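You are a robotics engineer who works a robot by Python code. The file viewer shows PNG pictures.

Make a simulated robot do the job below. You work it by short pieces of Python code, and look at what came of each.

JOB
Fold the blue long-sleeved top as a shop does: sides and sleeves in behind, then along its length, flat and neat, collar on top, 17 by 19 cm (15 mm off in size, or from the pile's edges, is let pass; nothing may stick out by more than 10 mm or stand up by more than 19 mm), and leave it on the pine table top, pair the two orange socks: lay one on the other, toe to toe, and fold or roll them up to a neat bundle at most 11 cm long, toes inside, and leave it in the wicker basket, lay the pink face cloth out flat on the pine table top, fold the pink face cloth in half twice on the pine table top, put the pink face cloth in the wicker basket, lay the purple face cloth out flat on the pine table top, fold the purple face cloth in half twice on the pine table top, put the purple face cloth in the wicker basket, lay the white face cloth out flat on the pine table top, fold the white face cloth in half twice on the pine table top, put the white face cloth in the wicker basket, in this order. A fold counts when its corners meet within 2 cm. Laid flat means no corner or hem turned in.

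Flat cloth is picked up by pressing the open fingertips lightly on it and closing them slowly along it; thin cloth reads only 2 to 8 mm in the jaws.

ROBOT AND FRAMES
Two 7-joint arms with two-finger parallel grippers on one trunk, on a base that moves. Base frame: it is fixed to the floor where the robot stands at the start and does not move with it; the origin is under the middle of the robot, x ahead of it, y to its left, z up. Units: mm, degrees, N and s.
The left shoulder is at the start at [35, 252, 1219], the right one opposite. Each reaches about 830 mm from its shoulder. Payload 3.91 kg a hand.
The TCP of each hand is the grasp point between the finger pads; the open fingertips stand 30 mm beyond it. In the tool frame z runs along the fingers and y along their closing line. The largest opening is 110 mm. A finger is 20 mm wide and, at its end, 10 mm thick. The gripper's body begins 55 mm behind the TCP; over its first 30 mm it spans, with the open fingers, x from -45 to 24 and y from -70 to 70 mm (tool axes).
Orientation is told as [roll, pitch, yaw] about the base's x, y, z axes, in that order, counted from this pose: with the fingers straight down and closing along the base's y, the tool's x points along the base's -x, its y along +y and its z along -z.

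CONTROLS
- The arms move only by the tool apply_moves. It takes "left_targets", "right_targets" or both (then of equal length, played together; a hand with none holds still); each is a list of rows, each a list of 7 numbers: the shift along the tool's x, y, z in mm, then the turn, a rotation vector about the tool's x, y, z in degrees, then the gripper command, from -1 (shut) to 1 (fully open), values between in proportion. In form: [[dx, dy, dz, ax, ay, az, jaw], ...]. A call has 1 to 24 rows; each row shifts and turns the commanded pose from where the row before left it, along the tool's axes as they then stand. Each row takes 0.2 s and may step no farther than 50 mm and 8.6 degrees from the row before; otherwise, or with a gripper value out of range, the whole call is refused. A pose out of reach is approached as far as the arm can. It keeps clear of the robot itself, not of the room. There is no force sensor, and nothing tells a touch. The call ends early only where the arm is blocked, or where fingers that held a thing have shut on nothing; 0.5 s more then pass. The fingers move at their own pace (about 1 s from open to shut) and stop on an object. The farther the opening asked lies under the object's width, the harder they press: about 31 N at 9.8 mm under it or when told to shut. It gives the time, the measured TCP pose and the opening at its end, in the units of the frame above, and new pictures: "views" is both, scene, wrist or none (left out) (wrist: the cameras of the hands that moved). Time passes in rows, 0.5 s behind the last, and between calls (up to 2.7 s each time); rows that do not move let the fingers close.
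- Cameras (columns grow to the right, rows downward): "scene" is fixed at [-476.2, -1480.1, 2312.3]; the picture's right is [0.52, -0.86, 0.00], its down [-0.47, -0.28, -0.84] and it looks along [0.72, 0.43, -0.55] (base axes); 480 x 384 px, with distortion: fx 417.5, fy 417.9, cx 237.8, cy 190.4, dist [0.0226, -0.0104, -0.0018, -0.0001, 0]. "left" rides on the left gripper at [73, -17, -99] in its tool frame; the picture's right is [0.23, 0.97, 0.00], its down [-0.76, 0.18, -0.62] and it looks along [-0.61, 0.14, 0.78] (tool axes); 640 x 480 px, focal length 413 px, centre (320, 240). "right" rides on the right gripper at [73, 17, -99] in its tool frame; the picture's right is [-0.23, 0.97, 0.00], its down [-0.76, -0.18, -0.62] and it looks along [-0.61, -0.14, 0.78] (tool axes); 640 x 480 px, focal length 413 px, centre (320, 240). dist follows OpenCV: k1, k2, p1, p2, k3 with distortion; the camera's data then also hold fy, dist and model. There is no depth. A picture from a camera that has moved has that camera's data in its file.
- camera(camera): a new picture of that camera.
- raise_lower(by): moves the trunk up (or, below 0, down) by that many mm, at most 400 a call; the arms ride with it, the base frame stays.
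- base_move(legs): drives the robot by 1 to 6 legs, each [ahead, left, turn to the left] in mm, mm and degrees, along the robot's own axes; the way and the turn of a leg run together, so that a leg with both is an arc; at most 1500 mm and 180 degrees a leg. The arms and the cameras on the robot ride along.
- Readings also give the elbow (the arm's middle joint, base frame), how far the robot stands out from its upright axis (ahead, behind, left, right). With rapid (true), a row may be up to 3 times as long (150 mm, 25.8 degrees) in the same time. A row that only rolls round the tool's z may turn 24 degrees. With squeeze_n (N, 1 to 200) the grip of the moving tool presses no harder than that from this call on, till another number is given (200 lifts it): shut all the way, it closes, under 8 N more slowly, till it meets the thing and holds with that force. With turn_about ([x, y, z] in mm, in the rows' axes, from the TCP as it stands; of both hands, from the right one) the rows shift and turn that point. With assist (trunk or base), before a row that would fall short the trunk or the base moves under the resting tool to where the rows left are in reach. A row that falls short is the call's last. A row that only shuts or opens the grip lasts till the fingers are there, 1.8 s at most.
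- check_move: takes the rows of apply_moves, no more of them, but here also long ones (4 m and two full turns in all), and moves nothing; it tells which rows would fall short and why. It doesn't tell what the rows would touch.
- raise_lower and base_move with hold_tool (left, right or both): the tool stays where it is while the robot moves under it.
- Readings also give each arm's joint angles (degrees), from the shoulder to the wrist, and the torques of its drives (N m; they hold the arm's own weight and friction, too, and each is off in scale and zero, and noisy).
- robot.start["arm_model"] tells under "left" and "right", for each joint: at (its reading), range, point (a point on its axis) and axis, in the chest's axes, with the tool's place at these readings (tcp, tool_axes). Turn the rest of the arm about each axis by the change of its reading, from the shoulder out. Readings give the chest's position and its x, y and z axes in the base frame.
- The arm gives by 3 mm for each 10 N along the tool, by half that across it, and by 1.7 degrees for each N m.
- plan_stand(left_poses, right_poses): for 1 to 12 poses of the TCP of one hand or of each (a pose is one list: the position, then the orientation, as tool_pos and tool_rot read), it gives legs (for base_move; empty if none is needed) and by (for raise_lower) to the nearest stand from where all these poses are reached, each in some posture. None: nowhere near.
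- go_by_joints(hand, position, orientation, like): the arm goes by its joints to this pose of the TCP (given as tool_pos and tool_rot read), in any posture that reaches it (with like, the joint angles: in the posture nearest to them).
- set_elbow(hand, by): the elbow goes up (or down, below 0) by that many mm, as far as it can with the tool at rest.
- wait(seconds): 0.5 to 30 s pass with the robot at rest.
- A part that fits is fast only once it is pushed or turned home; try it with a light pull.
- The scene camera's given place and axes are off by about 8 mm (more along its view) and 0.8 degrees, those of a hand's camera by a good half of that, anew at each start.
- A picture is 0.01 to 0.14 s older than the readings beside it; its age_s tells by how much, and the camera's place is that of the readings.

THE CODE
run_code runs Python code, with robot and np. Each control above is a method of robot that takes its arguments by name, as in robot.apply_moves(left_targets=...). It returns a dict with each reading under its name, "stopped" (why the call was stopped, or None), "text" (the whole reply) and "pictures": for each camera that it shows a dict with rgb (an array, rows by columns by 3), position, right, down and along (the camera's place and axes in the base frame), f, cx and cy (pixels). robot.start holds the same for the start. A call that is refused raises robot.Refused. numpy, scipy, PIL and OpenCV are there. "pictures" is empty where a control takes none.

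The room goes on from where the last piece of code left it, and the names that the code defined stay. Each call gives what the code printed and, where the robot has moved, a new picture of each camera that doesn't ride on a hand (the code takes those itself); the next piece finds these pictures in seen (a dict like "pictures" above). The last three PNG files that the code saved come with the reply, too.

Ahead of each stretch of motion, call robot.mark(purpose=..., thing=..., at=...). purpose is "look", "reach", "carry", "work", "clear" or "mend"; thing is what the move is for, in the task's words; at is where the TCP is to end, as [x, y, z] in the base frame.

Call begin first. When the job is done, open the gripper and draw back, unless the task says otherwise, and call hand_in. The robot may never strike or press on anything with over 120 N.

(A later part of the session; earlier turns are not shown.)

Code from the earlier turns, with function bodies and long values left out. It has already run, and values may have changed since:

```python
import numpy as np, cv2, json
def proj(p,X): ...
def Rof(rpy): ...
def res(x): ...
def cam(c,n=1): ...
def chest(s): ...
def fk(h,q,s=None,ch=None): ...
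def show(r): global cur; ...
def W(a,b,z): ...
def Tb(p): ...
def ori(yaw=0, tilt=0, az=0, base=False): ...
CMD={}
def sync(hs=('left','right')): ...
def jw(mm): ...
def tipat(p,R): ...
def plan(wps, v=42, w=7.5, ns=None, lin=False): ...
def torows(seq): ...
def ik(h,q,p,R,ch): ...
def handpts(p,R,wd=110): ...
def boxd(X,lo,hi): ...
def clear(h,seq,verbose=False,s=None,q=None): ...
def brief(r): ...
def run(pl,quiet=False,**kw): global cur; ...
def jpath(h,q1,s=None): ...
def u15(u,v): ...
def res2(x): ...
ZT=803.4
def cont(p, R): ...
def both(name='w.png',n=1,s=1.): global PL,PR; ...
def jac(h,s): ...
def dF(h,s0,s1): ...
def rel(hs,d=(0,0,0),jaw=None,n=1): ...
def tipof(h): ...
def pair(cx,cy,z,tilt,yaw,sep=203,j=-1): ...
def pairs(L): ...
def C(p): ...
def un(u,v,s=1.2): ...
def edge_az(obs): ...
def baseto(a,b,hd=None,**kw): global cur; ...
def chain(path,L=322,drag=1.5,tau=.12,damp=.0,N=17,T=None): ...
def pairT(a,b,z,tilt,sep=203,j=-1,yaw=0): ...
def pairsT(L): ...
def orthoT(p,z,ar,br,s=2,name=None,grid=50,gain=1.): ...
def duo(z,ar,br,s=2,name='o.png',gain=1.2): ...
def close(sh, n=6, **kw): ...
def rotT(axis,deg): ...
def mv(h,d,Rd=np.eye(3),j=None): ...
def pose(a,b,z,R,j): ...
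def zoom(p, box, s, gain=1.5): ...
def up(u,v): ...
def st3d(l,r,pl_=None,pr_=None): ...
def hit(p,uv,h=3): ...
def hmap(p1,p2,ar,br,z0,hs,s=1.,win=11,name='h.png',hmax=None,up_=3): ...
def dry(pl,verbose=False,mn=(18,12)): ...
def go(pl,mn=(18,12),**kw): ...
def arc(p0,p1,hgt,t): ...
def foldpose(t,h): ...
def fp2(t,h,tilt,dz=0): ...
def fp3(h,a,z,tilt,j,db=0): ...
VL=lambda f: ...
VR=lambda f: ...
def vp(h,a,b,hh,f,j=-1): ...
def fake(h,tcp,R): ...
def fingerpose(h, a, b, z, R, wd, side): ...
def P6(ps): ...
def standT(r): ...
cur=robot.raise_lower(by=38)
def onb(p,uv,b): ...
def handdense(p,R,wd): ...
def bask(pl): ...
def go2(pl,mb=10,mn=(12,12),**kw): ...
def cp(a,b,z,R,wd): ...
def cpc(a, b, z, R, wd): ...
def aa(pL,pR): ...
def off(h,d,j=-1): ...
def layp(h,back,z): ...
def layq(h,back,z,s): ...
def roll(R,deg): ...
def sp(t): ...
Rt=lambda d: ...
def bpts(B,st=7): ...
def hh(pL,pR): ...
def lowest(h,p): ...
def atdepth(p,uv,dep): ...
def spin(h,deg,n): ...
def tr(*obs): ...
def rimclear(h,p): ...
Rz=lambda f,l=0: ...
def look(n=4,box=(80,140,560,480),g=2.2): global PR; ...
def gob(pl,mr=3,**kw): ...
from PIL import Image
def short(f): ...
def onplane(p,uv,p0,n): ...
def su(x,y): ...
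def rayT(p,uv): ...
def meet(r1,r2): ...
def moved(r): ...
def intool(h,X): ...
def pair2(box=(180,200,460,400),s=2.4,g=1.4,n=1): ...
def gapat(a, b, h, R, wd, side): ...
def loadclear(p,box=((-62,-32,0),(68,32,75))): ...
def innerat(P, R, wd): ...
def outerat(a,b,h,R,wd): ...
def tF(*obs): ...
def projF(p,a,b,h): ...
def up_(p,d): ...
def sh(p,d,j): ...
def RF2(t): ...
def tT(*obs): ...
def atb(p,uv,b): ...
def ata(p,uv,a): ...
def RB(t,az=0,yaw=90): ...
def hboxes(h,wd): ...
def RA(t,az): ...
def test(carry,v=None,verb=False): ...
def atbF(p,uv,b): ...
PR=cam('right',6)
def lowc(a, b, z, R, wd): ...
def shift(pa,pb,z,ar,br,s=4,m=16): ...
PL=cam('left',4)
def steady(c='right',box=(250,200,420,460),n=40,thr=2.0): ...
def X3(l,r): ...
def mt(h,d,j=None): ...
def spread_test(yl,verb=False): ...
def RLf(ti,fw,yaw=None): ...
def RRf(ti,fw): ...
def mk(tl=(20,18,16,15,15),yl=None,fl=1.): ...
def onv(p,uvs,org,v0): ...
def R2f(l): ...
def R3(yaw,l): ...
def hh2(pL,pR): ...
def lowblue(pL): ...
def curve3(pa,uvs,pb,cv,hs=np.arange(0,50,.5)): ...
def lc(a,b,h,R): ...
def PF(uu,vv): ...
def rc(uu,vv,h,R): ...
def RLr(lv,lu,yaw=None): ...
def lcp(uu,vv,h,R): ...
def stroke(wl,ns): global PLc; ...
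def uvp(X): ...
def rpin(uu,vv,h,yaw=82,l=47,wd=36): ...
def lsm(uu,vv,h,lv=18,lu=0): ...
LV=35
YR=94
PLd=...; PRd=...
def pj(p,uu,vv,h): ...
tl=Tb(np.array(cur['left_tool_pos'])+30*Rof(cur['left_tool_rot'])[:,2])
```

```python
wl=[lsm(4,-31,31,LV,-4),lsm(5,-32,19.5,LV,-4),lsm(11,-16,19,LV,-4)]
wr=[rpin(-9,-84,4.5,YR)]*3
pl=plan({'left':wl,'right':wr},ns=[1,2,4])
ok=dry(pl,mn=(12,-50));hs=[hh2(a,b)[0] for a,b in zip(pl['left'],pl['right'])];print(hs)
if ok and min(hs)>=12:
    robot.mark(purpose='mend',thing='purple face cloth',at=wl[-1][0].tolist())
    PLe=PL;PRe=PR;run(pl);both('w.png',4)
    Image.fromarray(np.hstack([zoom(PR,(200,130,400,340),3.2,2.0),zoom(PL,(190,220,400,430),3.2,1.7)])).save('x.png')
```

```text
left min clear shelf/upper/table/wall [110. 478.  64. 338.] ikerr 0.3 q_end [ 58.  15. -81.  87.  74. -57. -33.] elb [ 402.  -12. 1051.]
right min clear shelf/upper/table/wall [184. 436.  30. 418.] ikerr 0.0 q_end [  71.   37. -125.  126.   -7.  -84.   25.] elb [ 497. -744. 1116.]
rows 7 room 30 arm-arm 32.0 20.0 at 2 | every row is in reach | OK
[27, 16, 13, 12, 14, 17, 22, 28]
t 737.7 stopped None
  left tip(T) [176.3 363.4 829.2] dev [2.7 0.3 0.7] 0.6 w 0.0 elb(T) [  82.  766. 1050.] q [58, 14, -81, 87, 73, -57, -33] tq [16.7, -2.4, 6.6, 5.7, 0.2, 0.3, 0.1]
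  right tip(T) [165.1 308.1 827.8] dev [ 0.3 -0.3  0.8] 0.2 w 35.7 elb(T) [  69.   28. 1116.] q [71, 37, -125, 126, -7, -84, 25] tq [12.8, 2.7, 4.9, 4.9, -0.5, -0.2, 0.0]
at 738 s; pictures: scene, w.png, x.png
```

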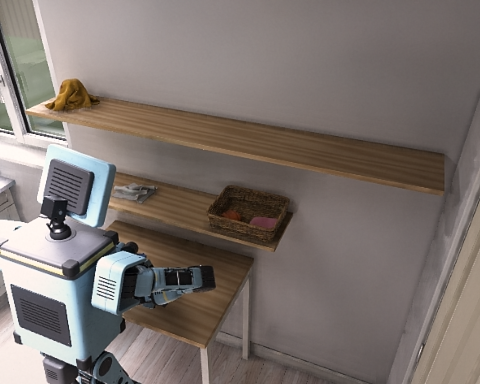

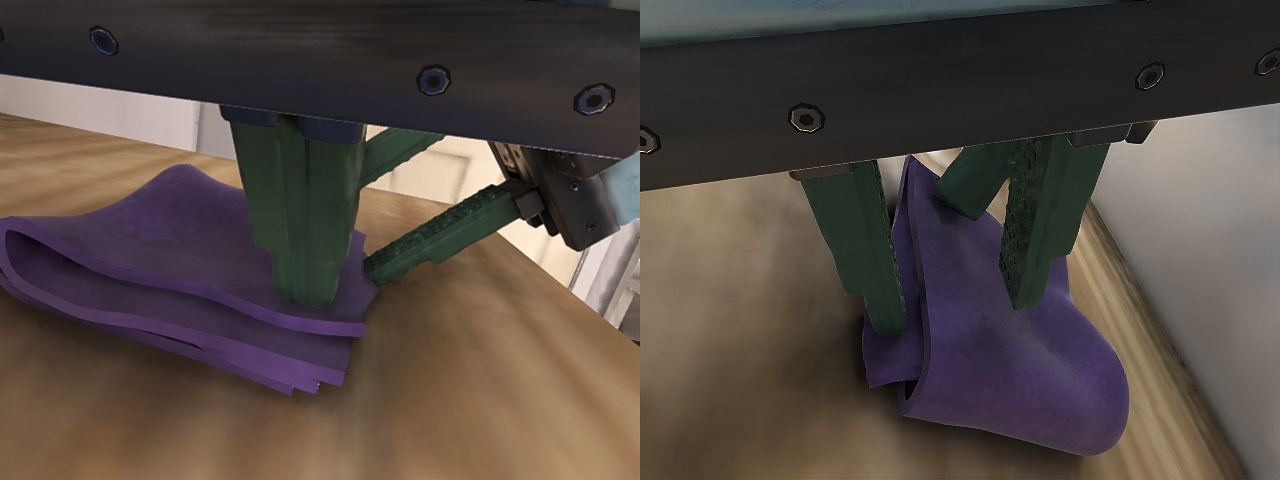

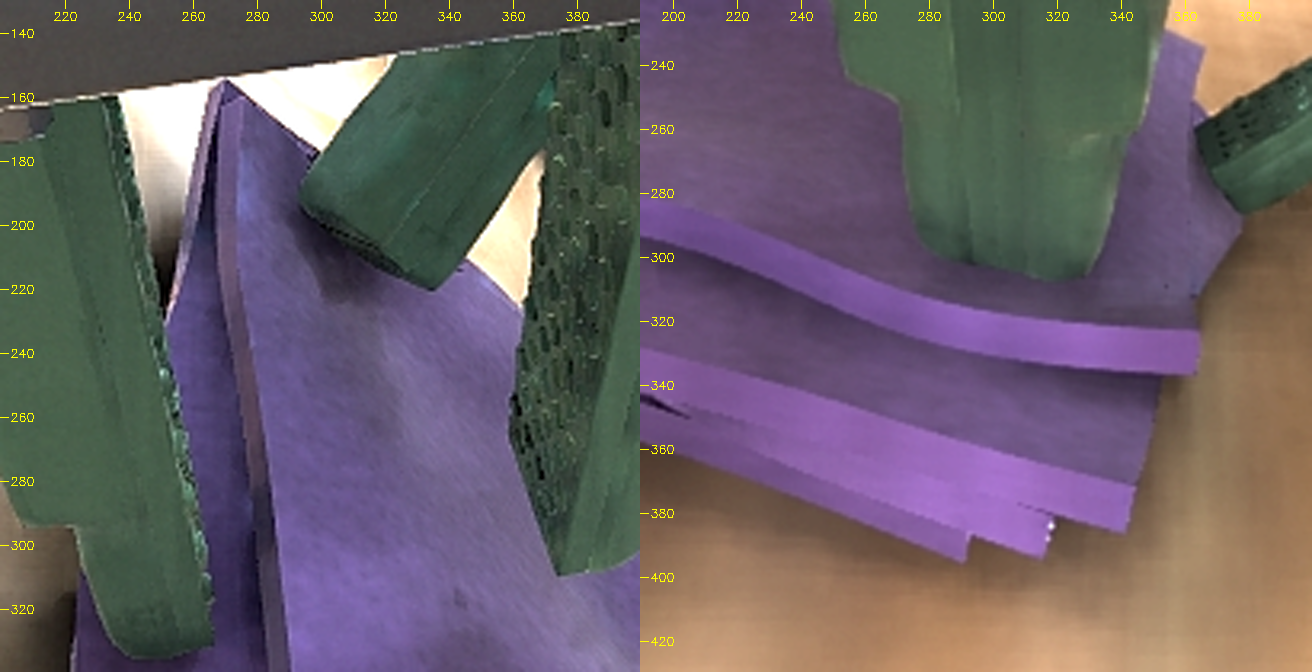

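```python
for nm,a_,b_ in (('inner top',(344,372),(270,154)),('outer hi',(364,323),(275,160)),('outer lo',(363,336),(268,163))):
    X,e=tT((PL,a_),(PR,b_));print(nm,uvp(X),X[2],e)
print('bottom',uvp(hit(PL,[(291,395)],1)),'top1',uvp(hit(PL,[(316,394)],5)))
print('outer spine',uvp(hit(PR,[(263,416)],8)),'inner spine',uvp(hit(PR,[(229,389)],6)))
```

```text
inner top [-6.8  8.5] 16.7 [1.5, 1.5]
outer hi [-9.6 -9.2] 24.1 [1.2, 1.2]
outer lo [-10.4  -8. ] 20.2 [1.1, 1.1]
bottom [[5.6 5.5]] top1 [[-1.8  6.9]]
outer spine [[   2.3 -119.1]] inner spine [[  -9.2 -113.5]]
at 738 s; pictures: none, as the robot has not moved
```

```python
Rs2=RLr(22,-19,-92)
def rc2(uu,vv,h,yaw,l=47,wd=0):
    k=wd/2+8;q=PF(uu,vv)+k*np.cos(np.radians(l))*np.array([np.cos(np.radians(yaw-90)),np.sin(np.radians(yaw-90))])
    return pose(*q,ZT+h+k*np.sin(np.radians(l)),R3(yaw,l),jw(wd))
wl=[lsm(16,-14,36,33,-6),lcp(52,-14,44,RLr(26,-14,-95)),lcp(76,-18,42,Rs2),lcp(77,-18,34,Rs2)]
wr=[rc2(-14,-84,20,YR,47,30),rc2(-18,-45,30,90,47,10),rc2(-4,7,26,84,47,0),rc2(2,7.5,7.5,84,47,0)]
pl=plan({'left':wl,'right':wr},ns=[2,2,3,2])
ok=dry(pl,mn=(12,-50));hs=[hh2(a,b)[0] for a,b in zip(pl['left'],pl['right'])];print(hs,hh2(lcp(77,-18,21,Rs2),wr[-1]),[lowblue(p) for p in pl['left']])
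```

```text
left min clear shelf/upper/table/wall [ 34. 429.  64. 250.] ikerr 0.2 q_end [ 68.  -3. -80.  54.  86. -76. -37.] elb [ 450. -110. 1099.]
right min clear shelf/upper/table/wall [168. 434.  20. 418.] ikerr 0.2 q_end [  64.   18. -115.  113.    3.  -97.   28.] elb [ 502. -642. 1068.]
rows 9 room 20 arm-arm 35.0 7.0 at 3 | every row is in reach | OK
[28, 28, 28, 25, 34, 41, 47, 49, 48, 47] (44, 4, [221.0, 361.0, 27.0], [10.0, -11.0, 30.0]) [64, 76, 86, 100, 117, 133, 149, 162, 159, 154]
at 738 s; pictures: scene
```

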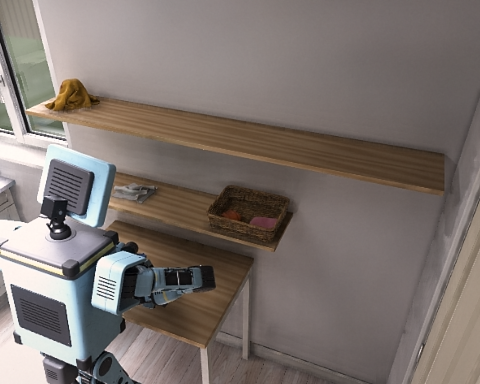

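```python
robot.mark(purpose='mend',thing='purple face cloth',at=wl[-1][0].tolist())
run(pl);both('w.png',3)
Image.fromarray(np.hstack([zoom(PR,(200,200,440,440),2.7,2.0),zoom(PL,(180,240,560,480),2.7,1.7)])).save('x.png')
```

```text
t 739.8 stopped None
  left tip(T) [235.4 352.1 844.4] dev [2.9 0.9 1.3] 0.5 w 0.0 elb(T) [ 115.  663. 1098.] q [68, -3, -79, 54, 86, -77, -37] tq [19.6, -4.3, 5.2, 4.8, 0.3, 0.1, 0.1]
  right tip(T) [177.  394.6 818.3] dev [ 0.5 -1.   1.5] 0.3 w 0.0 elb(T) [  89.  129. 1068.] q [64, 18, -115, 113, 3, -97, 28] tq [13.5, 0.3, 5.5, 4.2, -0.7, -0.3, 0.0]
at 740 s; pictures: scene, w.png, x.png
```

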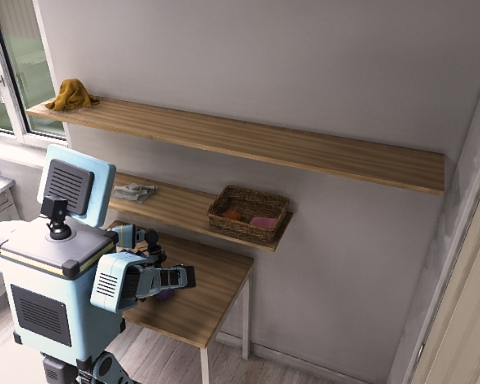

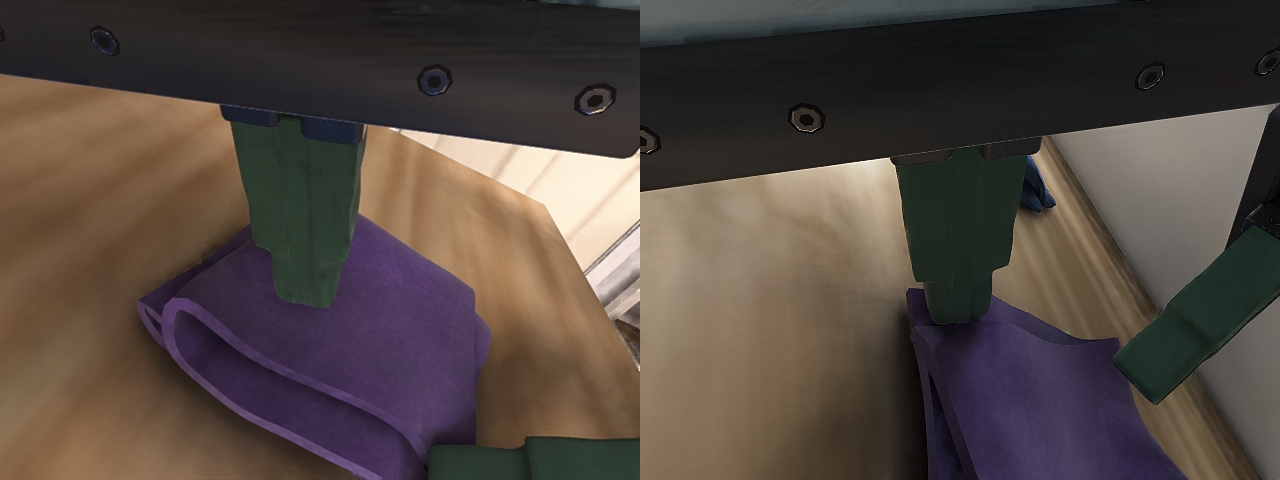

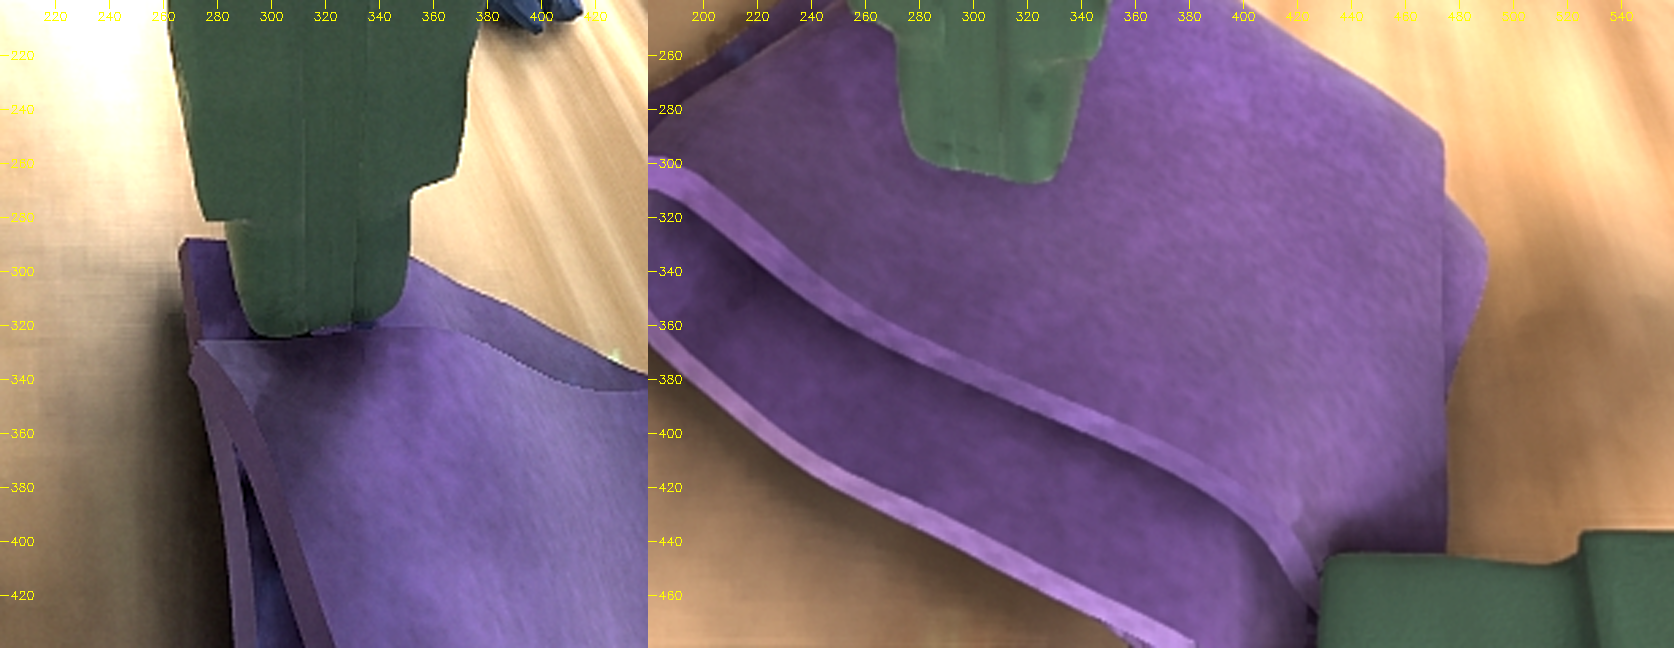

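```python
PRe=PR
stroke([lcp(77,-18,21,Rs2),lcp(88,-16,21.5,Rs2)],[2,2])
Image.fromarray(np.hstack([zoom(PRe,(220,240,420,440),3.2,2.0),zoom(PR,(220,240,420,440),3.2,2.0)])).save('y.png')
```

```text
left min clear shelf/upper/table/wall [ 42. 433.  72. 238.] ikerr 0.2 q_end [ 67.  -6. -79.  47.  86. -76. -41.] elb [ 449. -125. 1098.]
rows 4 room 49 arm-arm 45.0 44.0 at 1 | every row is in reach | OK
[47, 45, 44, 47, 54] [154, 145, 141, 141, 142]
t 741.1 stopped None
  left tip(T) [246.1 352.9 830.9] dev [2.5 1.2 0.3] 0.5 w 0.0 elb(T) [ 112.  649. 1098.] q [67, -6, -78, 47, 86, -76, -41] tq [20.9, -4.5, 5.0, 4.8, 0.3, 0.0, 0.1]
  right tip(T) [176.5 394.6 817.5] dev [-0.  -1.   0.7] 0.2 w 0.0 elb(T) [  89.  128. 1068.] q [64, 18, -115, 113, 3, -97, 28] tq [13.0, -0.6, 5.7, 4.4, -0.6, -0.3, -0.0]
at 741 s; pictures: scene, w.png, x.png, y.png
```

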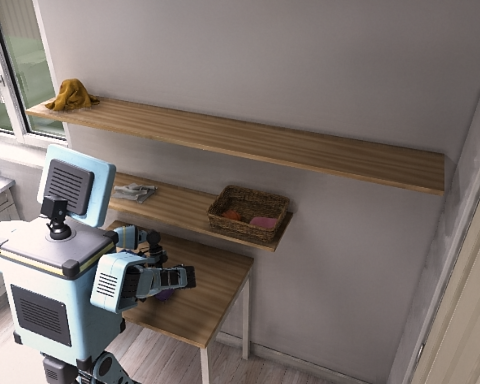

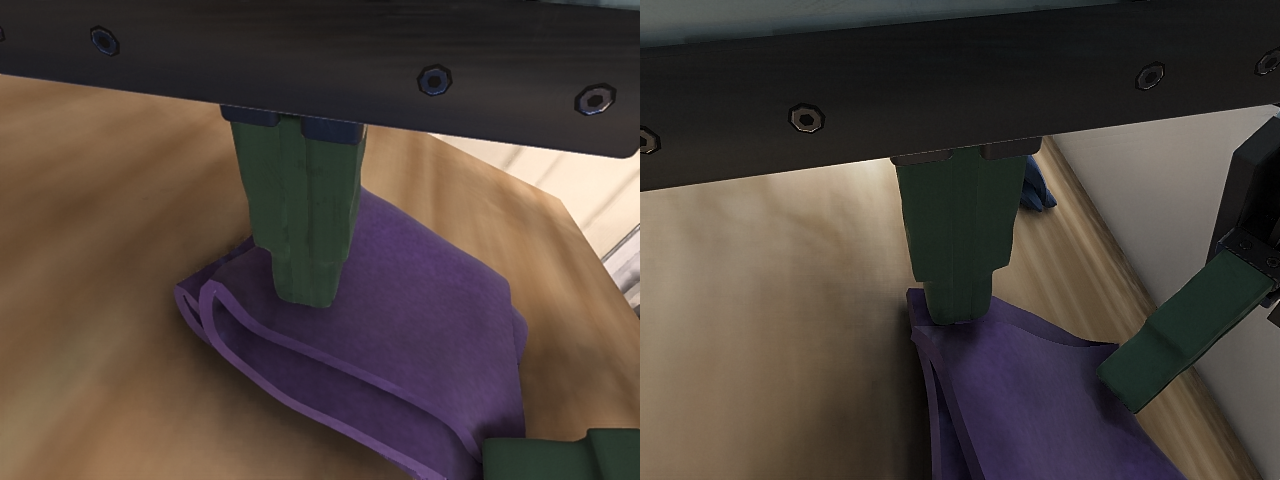

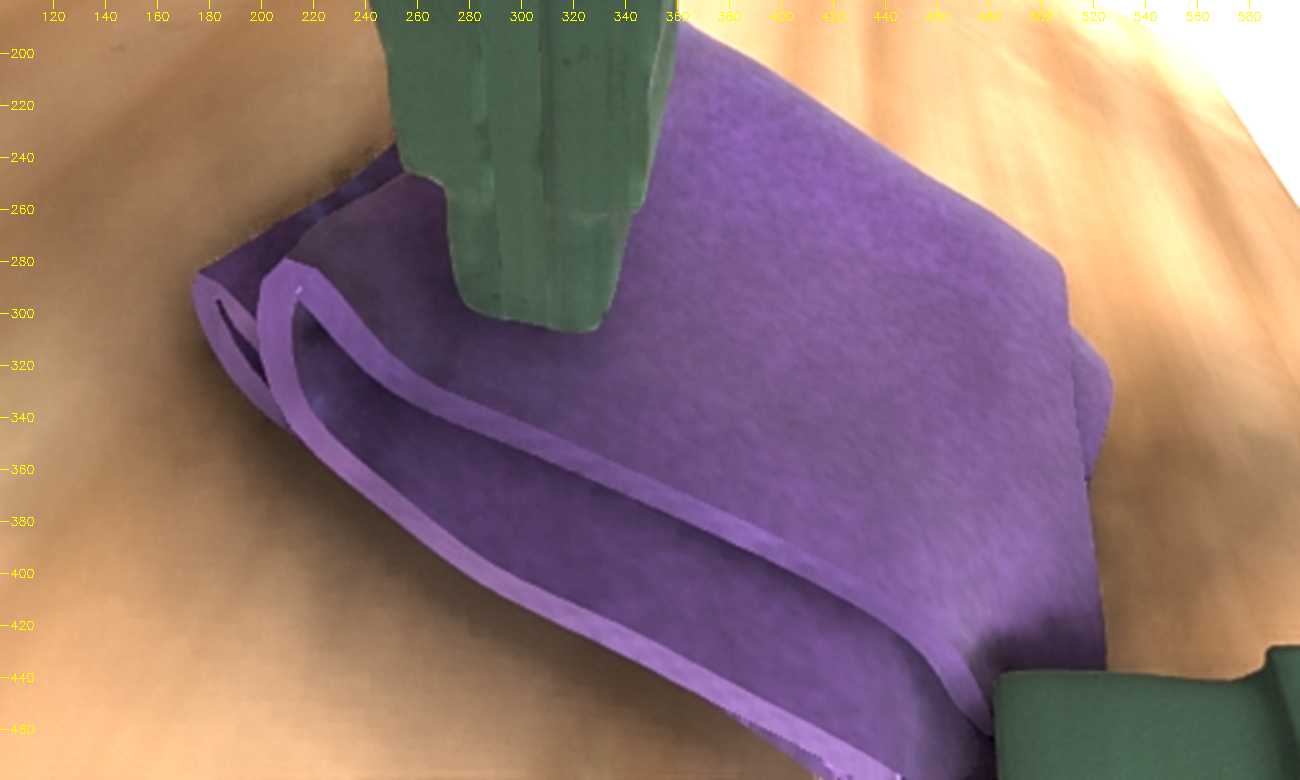

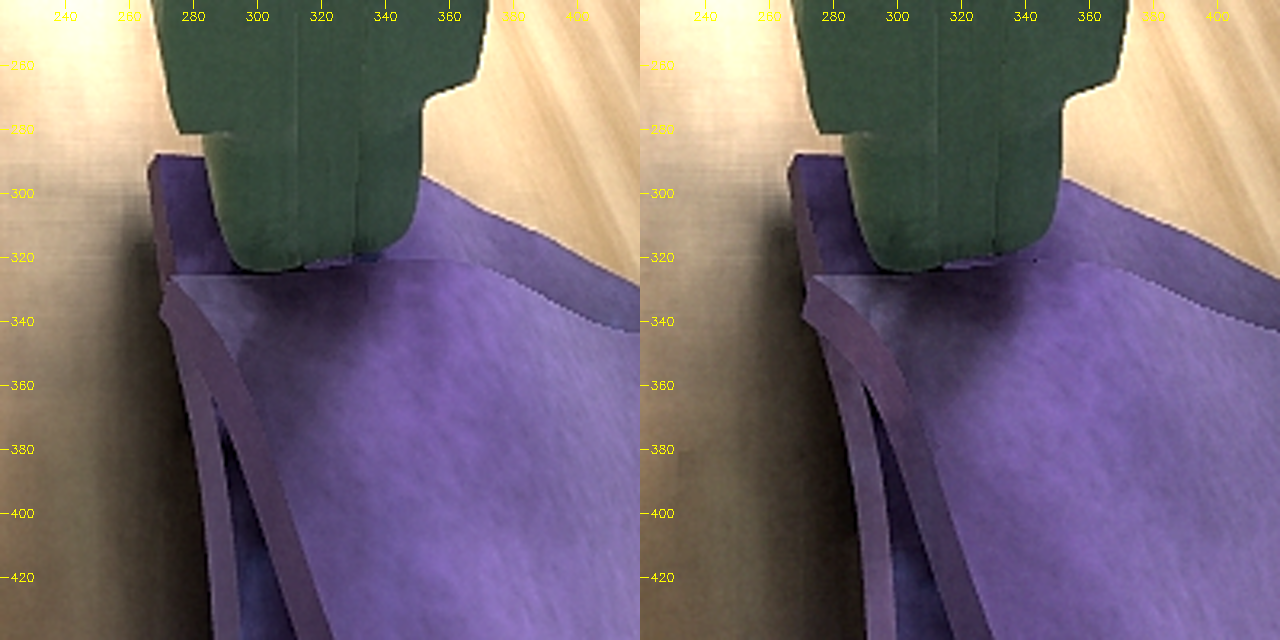

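```python
wr=[rc2(0,10,20,84,47,0),rc2(-12,-20,42,86,47,14),rc2(-14,-62,44,88,45,30)]
pl=plan({'right':wr},ns=[2,2,2]);pLc=(CMD['left'][0],CMD['left'][1],-1)
ok=dry(pl,mn=(12,-50));hs=[hh2(pLc,a)[0] for a in pl['right']];print(hs)
if ok and min(hs)>=15:
    robot.mark(purpose='clear',thing='purple face cloth',at=wr[-1][0].tolist())
    run(pl);both('w.png',4)
    Image.fromarray(np.hstack([zoom(PR,(200,170,440,410),2.7,2.0),zoom(PL,(360,240,600,480),2.7,1.7)])).save('x.png')
```

```text
right min clear shelf/upper/table/wall [165. 433.  20. 419.] ikerr 0.1 q_end [  71.   33. -118.  130.    3.  -95.   24.] elb [ 507. -721. 1113.]
rows 6 room 25 arm-arm 52.0 53.0 at 0 | every row is in reach | OK
[54, 55, 55, 54, 57, 57, 58]
t 742.7 stopped None
  left tip(T) [246.4 353.  831.4] dev [2.7 1.4 0.8] 0.6 w 0.0 elb(T) [ 112.  649. 1098.] q [67, -6, -78, 47, 86, -76, -41] tq [19.8, -5.4, 4.9, 4.4, 0.5, -0.0, 0.1]
  right tip(T) [161.4 328.4 865.6] dev [-0.2 -0.7  1.9] 0.2 w 30.0 elb(T) [  82.   49. 1114.] q [71, 33, -118, 131, 3, -94, 24] tq [13.1, 1.2, 5.2, 4.6, -0.6, -0.2, 0.0]
at 743 s; pictures: scene, w.png, x.png
```

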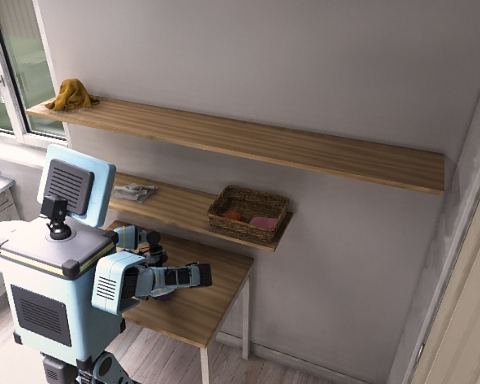

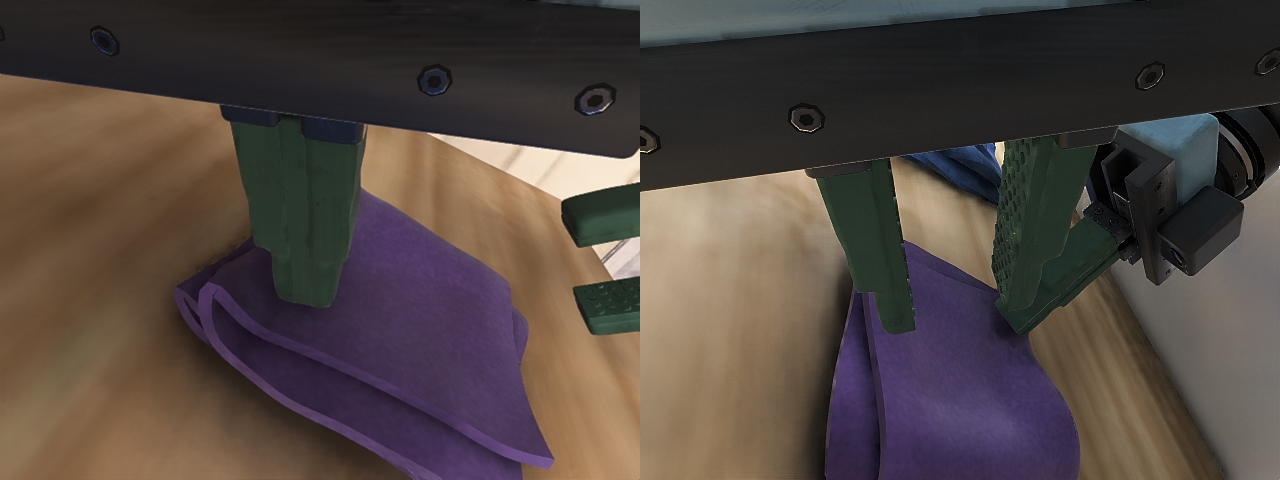

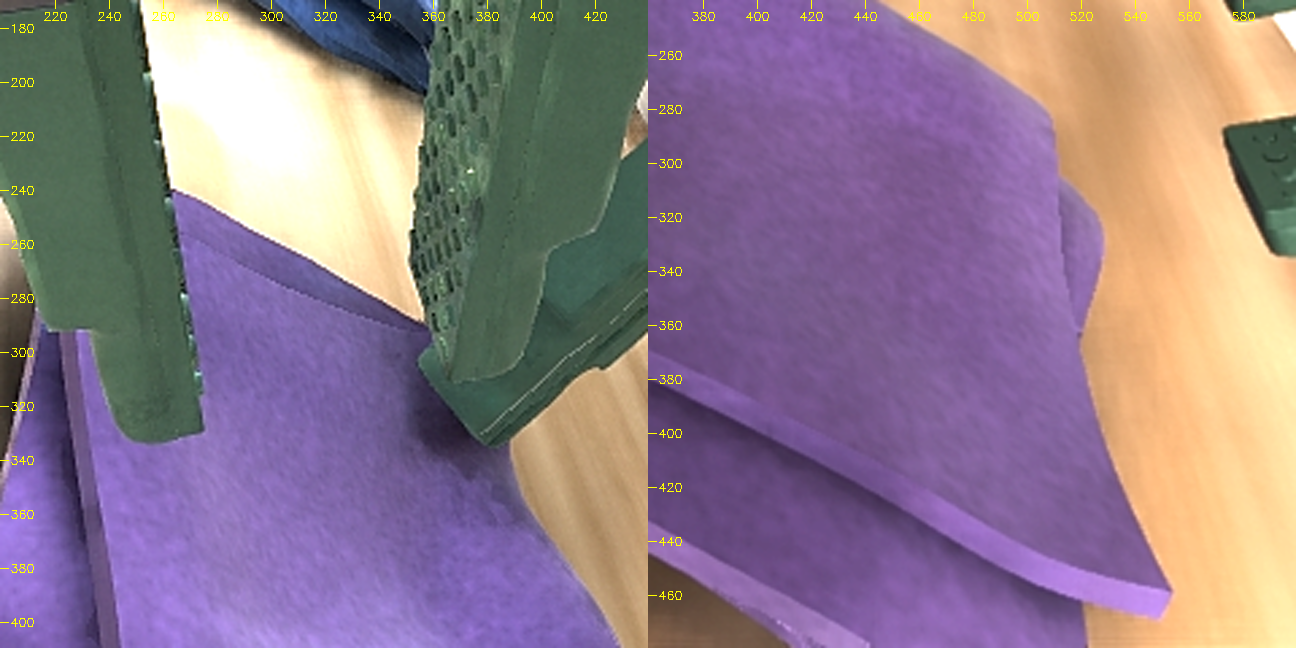

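```python
for h in (20,24,28): print(h,uvp(hit(PL,[(553,459)],h)))
print('inner near hem',uvp(hit(PL,[(521,470),(522,479)],16)))
r_=curve3(PL,[(553,459),(540,432),(528,402),(519,368)],PR,[(222,235),(225,265),(228,292),(233,340),(243,400),(247,478)],np.arange(8,45,.25))
for r in r_: print('near hem',uvp(r[:2]),r[2:])
r_=curve3(PL,[(553,459),(510,450),(470,428),(420,396)],PR,[(222,232),(267,256),(300,273),(330,285),(355,293)],np.arange(8,45,.25))
for r in r_: print('end hem',uvp(r[:2]),r[2:])
print('bottom hem',uvp(hit(PL,[(412,478)],0)))
```

```text
20 [[-19.4 -18.2]]
24 [[-15.6 -13.8]]
28 [[-11.8  -9.5]]
inner near hem [[ -9.3 -10.1]
 [ -9.4  -6.9]]
near hem [-12.2  -9.9] (np.float64(27.5), np.float64(1.4))
near hem [-10.  -19.5] (np.float64(26.25), np.float64(0.2))
near hem [ -7.8 -31.6] (np.float64(25.25), np.float64(0.1))
near hem [ -5.7 -47.7] (np.float64(25.25), np.float64(0.5))
end hem [-11.5  -9.1] (np.float64(28.25), np.float64(0.6))
end hem [ 1.4 -6.3] (np.float64(25.0), np.float64(0.1))
end hem [15.1 -6.2] (np.float64(24.5), np.float64(0.4))
end hem [33.1 -7.2] (np.float64(24.5), np.float64(0.1))
bottom hem [[20.5  2.4]]
at 743 s; pictures: none, as the robot has not moved
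```

```python
wr=[rc2(-8,-5,34,85,47,6),rc2(1,14,22,84,47,0),rc2(2,14,7,84,47,0)]
pl=plan({'right':wr},ns=[2,2,2])
ok=dry(pl,mn=(12,-50));hs=[hh2(pLc,a)[0] for a in pl['right']];print(hs)
if ok and min(hs)>=15:
    robot.mark(purpose='mend',thing='purple face cloth',at=wr[-1][0].tolist())
    run(pl);both('w.png',3)
    Image.fromarray(np.hstack([zoom(PR,(200,200,440,440),2.7,2.0),zoom(PL,(360,240,600,480),2.7,1.7)])).save('x.png')
```

```text
right min clear shelf/upper/table/wall [166. 433.  20. 418.] ikerr 0.1 q_end [  64.   17. -115.  112.    3.  -97.   28.] elb [ 502. -636. 1066.]
rows 6 room 20 arm-arm 63.0 49.0 at 6 | every row is in reach | OK
[58, 55, 56, 55, 55, 56, 56]
t 744.3 stopped None
  left tip(T) [246.4 352.6 831.5] dev [2.7 1.  0.9] 0.6 w 0.0 elb(T) [ 112.  650. 1098.] q [67, -6, -78, 47, 86, -76, -41] tq [19.8, -5.4, 4.9, 4.2, 0.4, 0.0, 0.0]
  right tip(T) [177.7 401.3 817.4] dev [ 0.3 -0.7  1.2] 0.2 w 0.0 elb(T) [  90.  134. 1067.] q [64, 17, -114, 112, 3, -97, 27] tq [13.6, 0.4, 5.9, 4.6, -0.6, -0.2, -0.0]
at 744 s; pictures: scene, w.png, x.png
```

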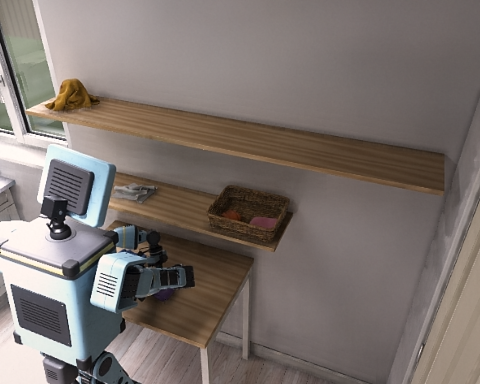

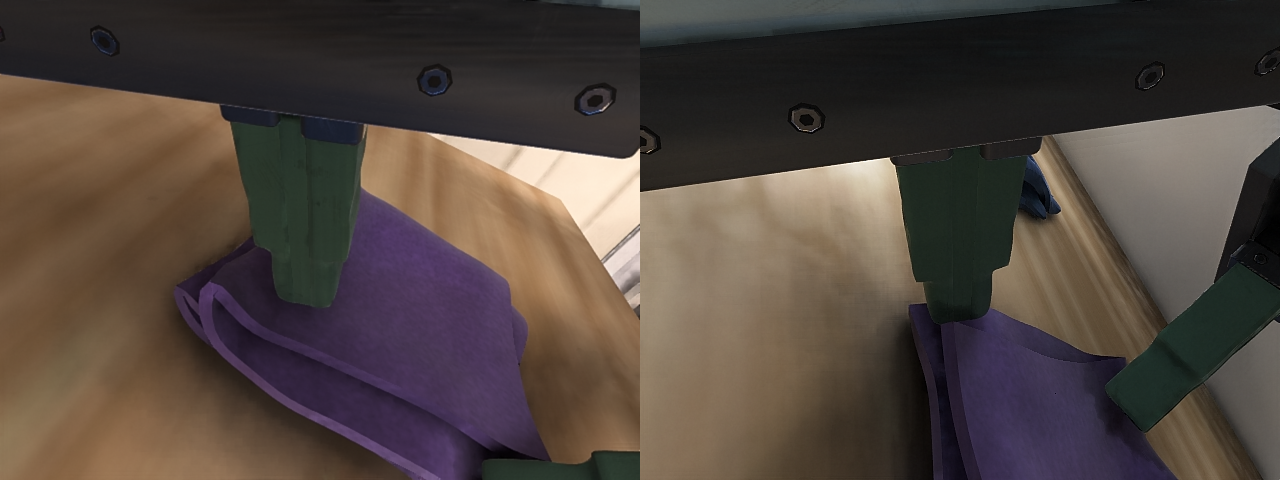

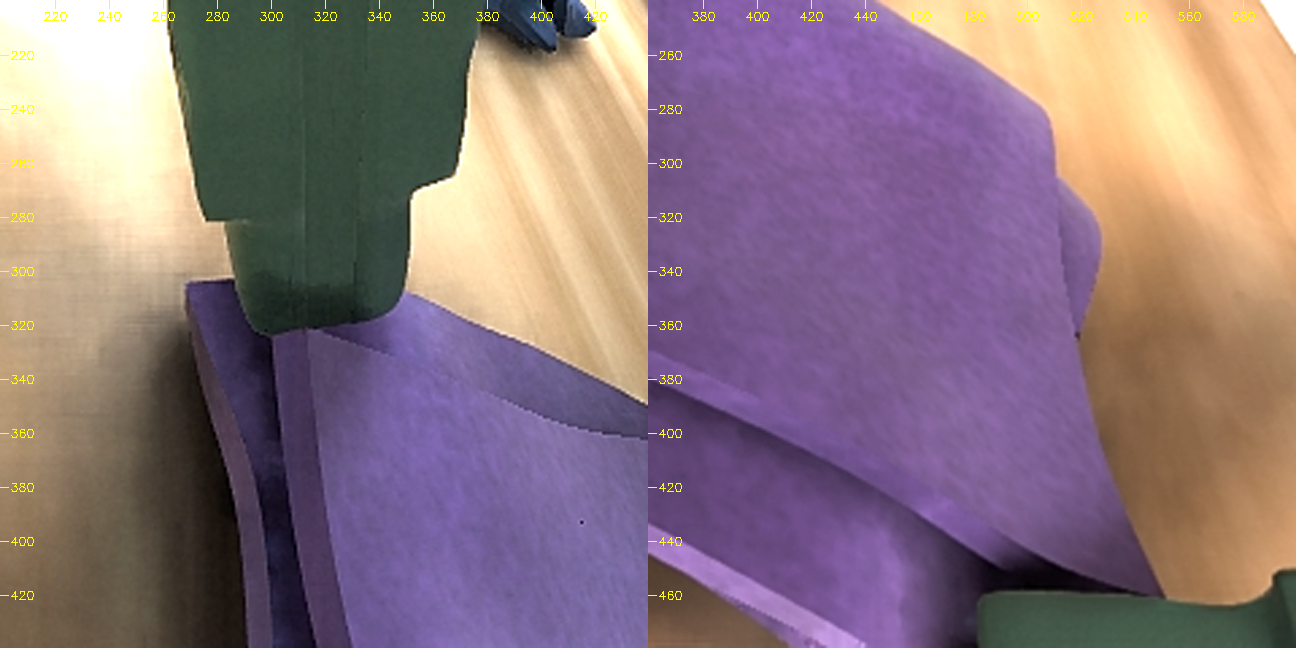

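```python
PRe=PR;PLe=PL
stroke([lcp(89,-16,20,Rs2),lcp(100,-13,21,RLr(22,-15,-92))],[1,3])
Image.fromarray(np.hstack([zoom(PRe,(220,240,420,440),3.2,2.0),zoom(PR,(220,240,420,440),3.2,2.0)])).save('y.png')
```

```text
left min clear shelf/upper/table/wall [ 48. 433.  71. 237.] ikerr 0.1 q_end [ 67.  -5. -79.  49.  84. -74. -41.] elb [ 450. -118. 1098.]
rows 4 room 48 arm-arm 49.0 49.0 at 0 | every row is in reach | OK
[56, 57, 59, 62, 66] [142, 140, 141, 138, 137]
t 745.6 stopped None
  left tip(T) [257.9 354.  829.8] dev [2.2 0.8 0.2] 0.5 w 0.0 elb(T) [ 114.  655. 1098.] q [68, -5, -79, 49, 83, -74, -41] tq [20.6, -4.4, 5.5, 4.9, 0.4, -0.0, 0.2]
  right tip(T) [177.5 400.9 817.3] dev [ 0.1 -1.1  1.1] 0.2 w 0.0 elb(T) [  89.  134. 1066.] q [64, 18, -114, 112, 3, -97, 27] tq [13.7, -0.4, 5.8, 4.6, -0.6, -0.3, -0.0]
at 746 s; pictures: scene, w.png, x.png, y.png
```

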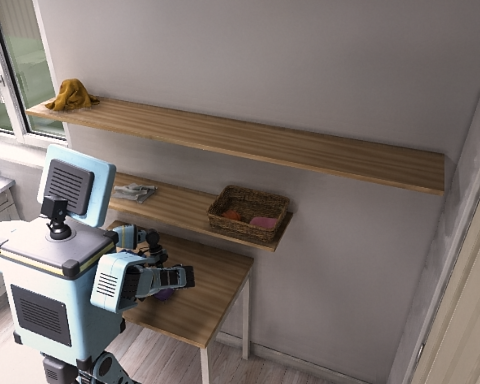

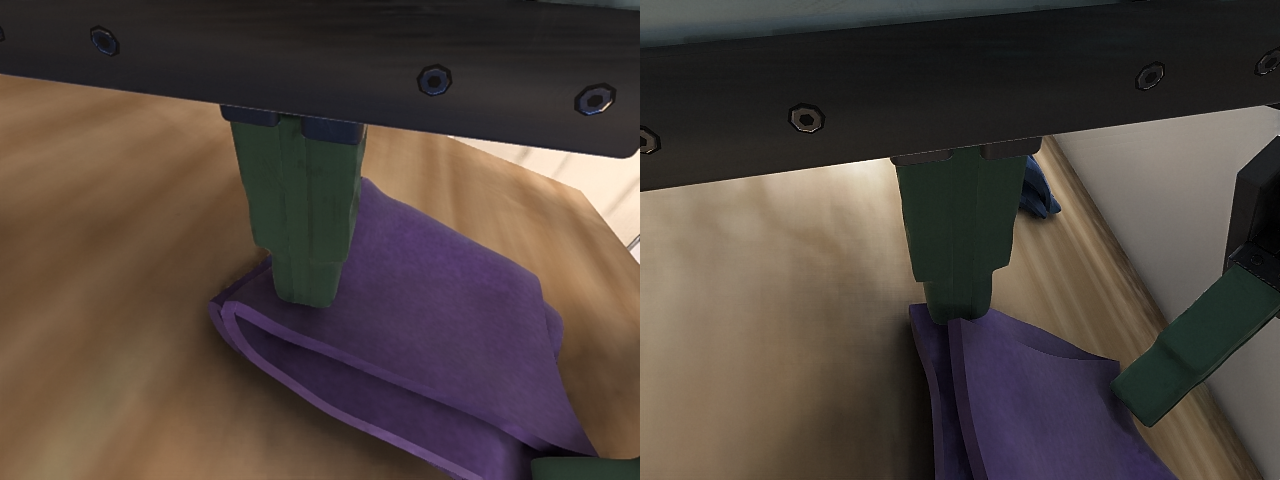

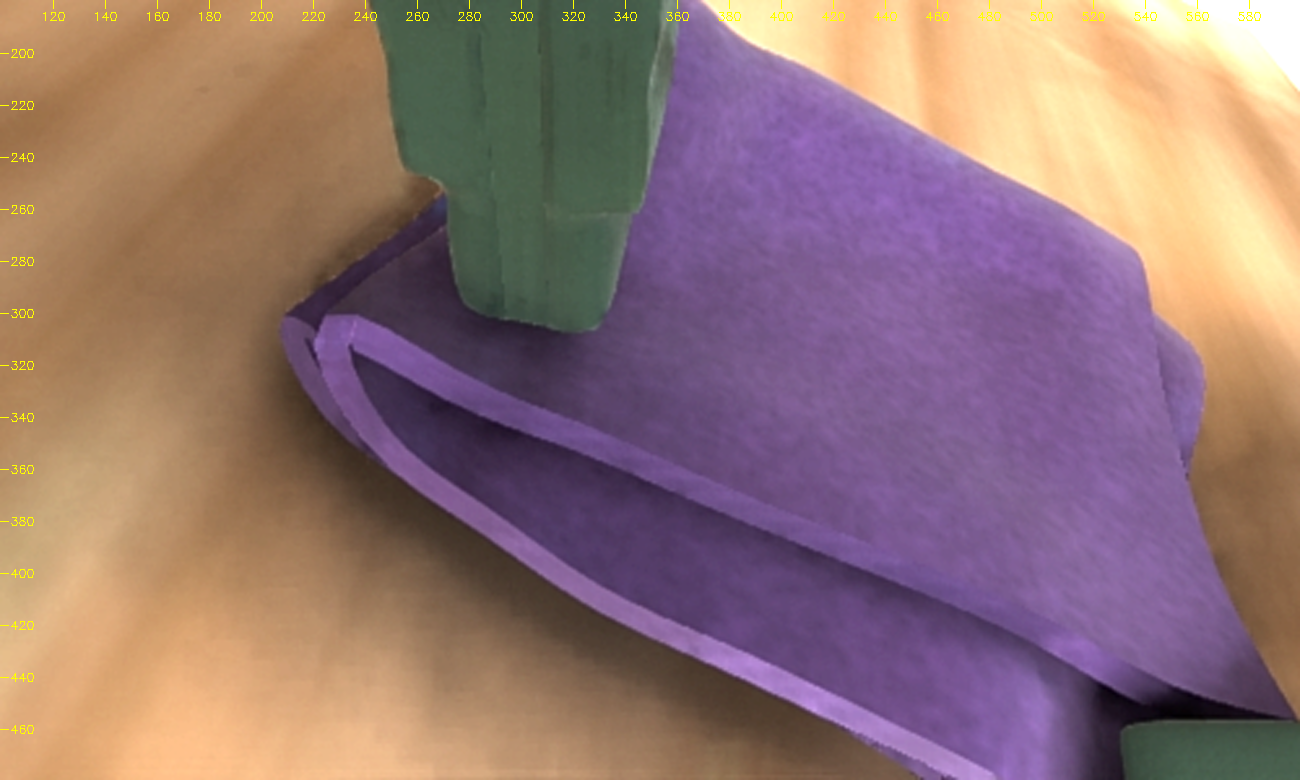

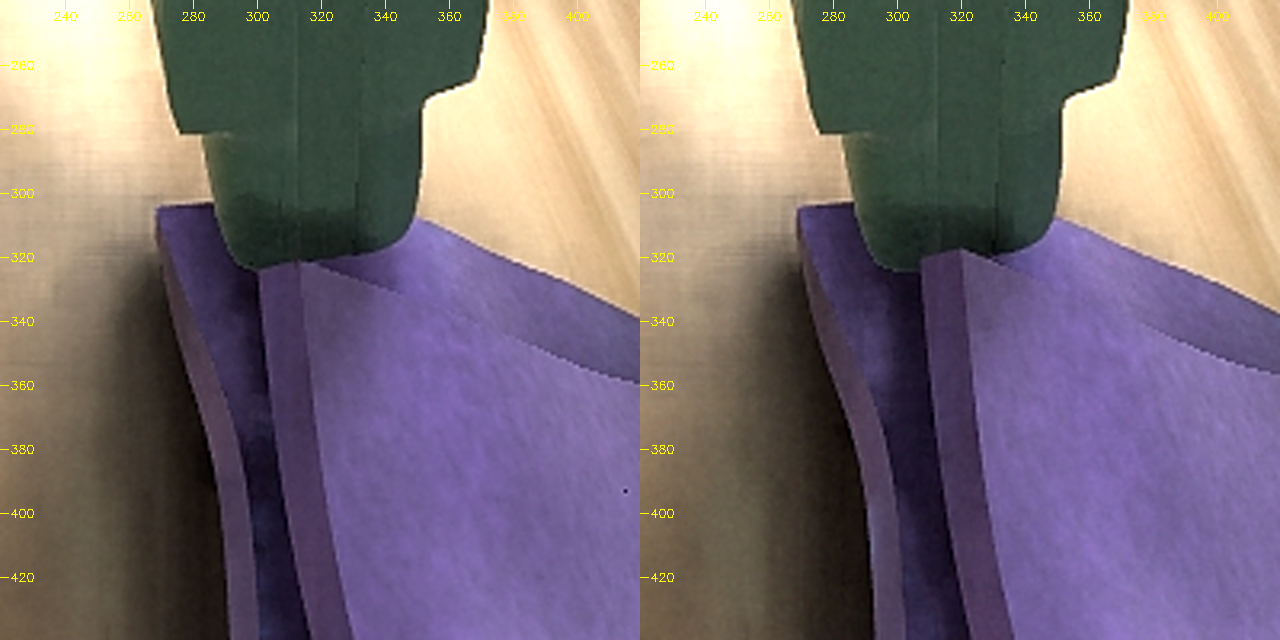

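```python
PRe=PR;PLe=PL
stroke([lcp(98,-14,33,Rs2),lcp(74,-17,31,Rs2),lcp(72,-17,19,Rs2),lcp(84,-13,19,Rs2)],[1,2,1,3])
Image.fromarray(np.hstack([zoom(PRe,(220,240,420,440),3.2,2.0),zoom(PR,(220,240,420,440),3.2,2.0)])).save('y.png')
```

```text
left min clear shelf/upper/table/wall [ 37. 426.  70. 228.] ikerr 0.3 q_end [ 67.  -5. -79.  49.  85. -76. -40.] elb [ 447. -118. 1093.]
rows 7 room 37 arm-arm 55.0 37.0 at 4 | every row is in reach | OK
[66, 67, 57, 47, 42, 43, 46, 51] [137, 153, 153, 150, 134, 134, 134, 128]
t 747.4 stopped None
  left tip(T) [242.2 356.4 828.6] dev [2.  1.2 0.5] 0.5 w 0.0 elb(T) [ 113.  657. 1096.] q [67, -4, -80, 49, 86, -75, -40] tq [20.4, -5.0, 5.3, 4.3, 0.4, 0.0, 0.1]
  right tip(T) [177.6 400.9 817.3] dev [ 0.2 -1.1  1.1] 0.2 w 0.0 elb(T) [  89.  134. 1067.] q [64, 17, -114, 112, 3, -97, 27] tq [13.8, -0.7, 5.7, 4.8, -0.6, -0.3, -0.0]
at 747 s; pictures: scene, w.png, x.png, y.png
```

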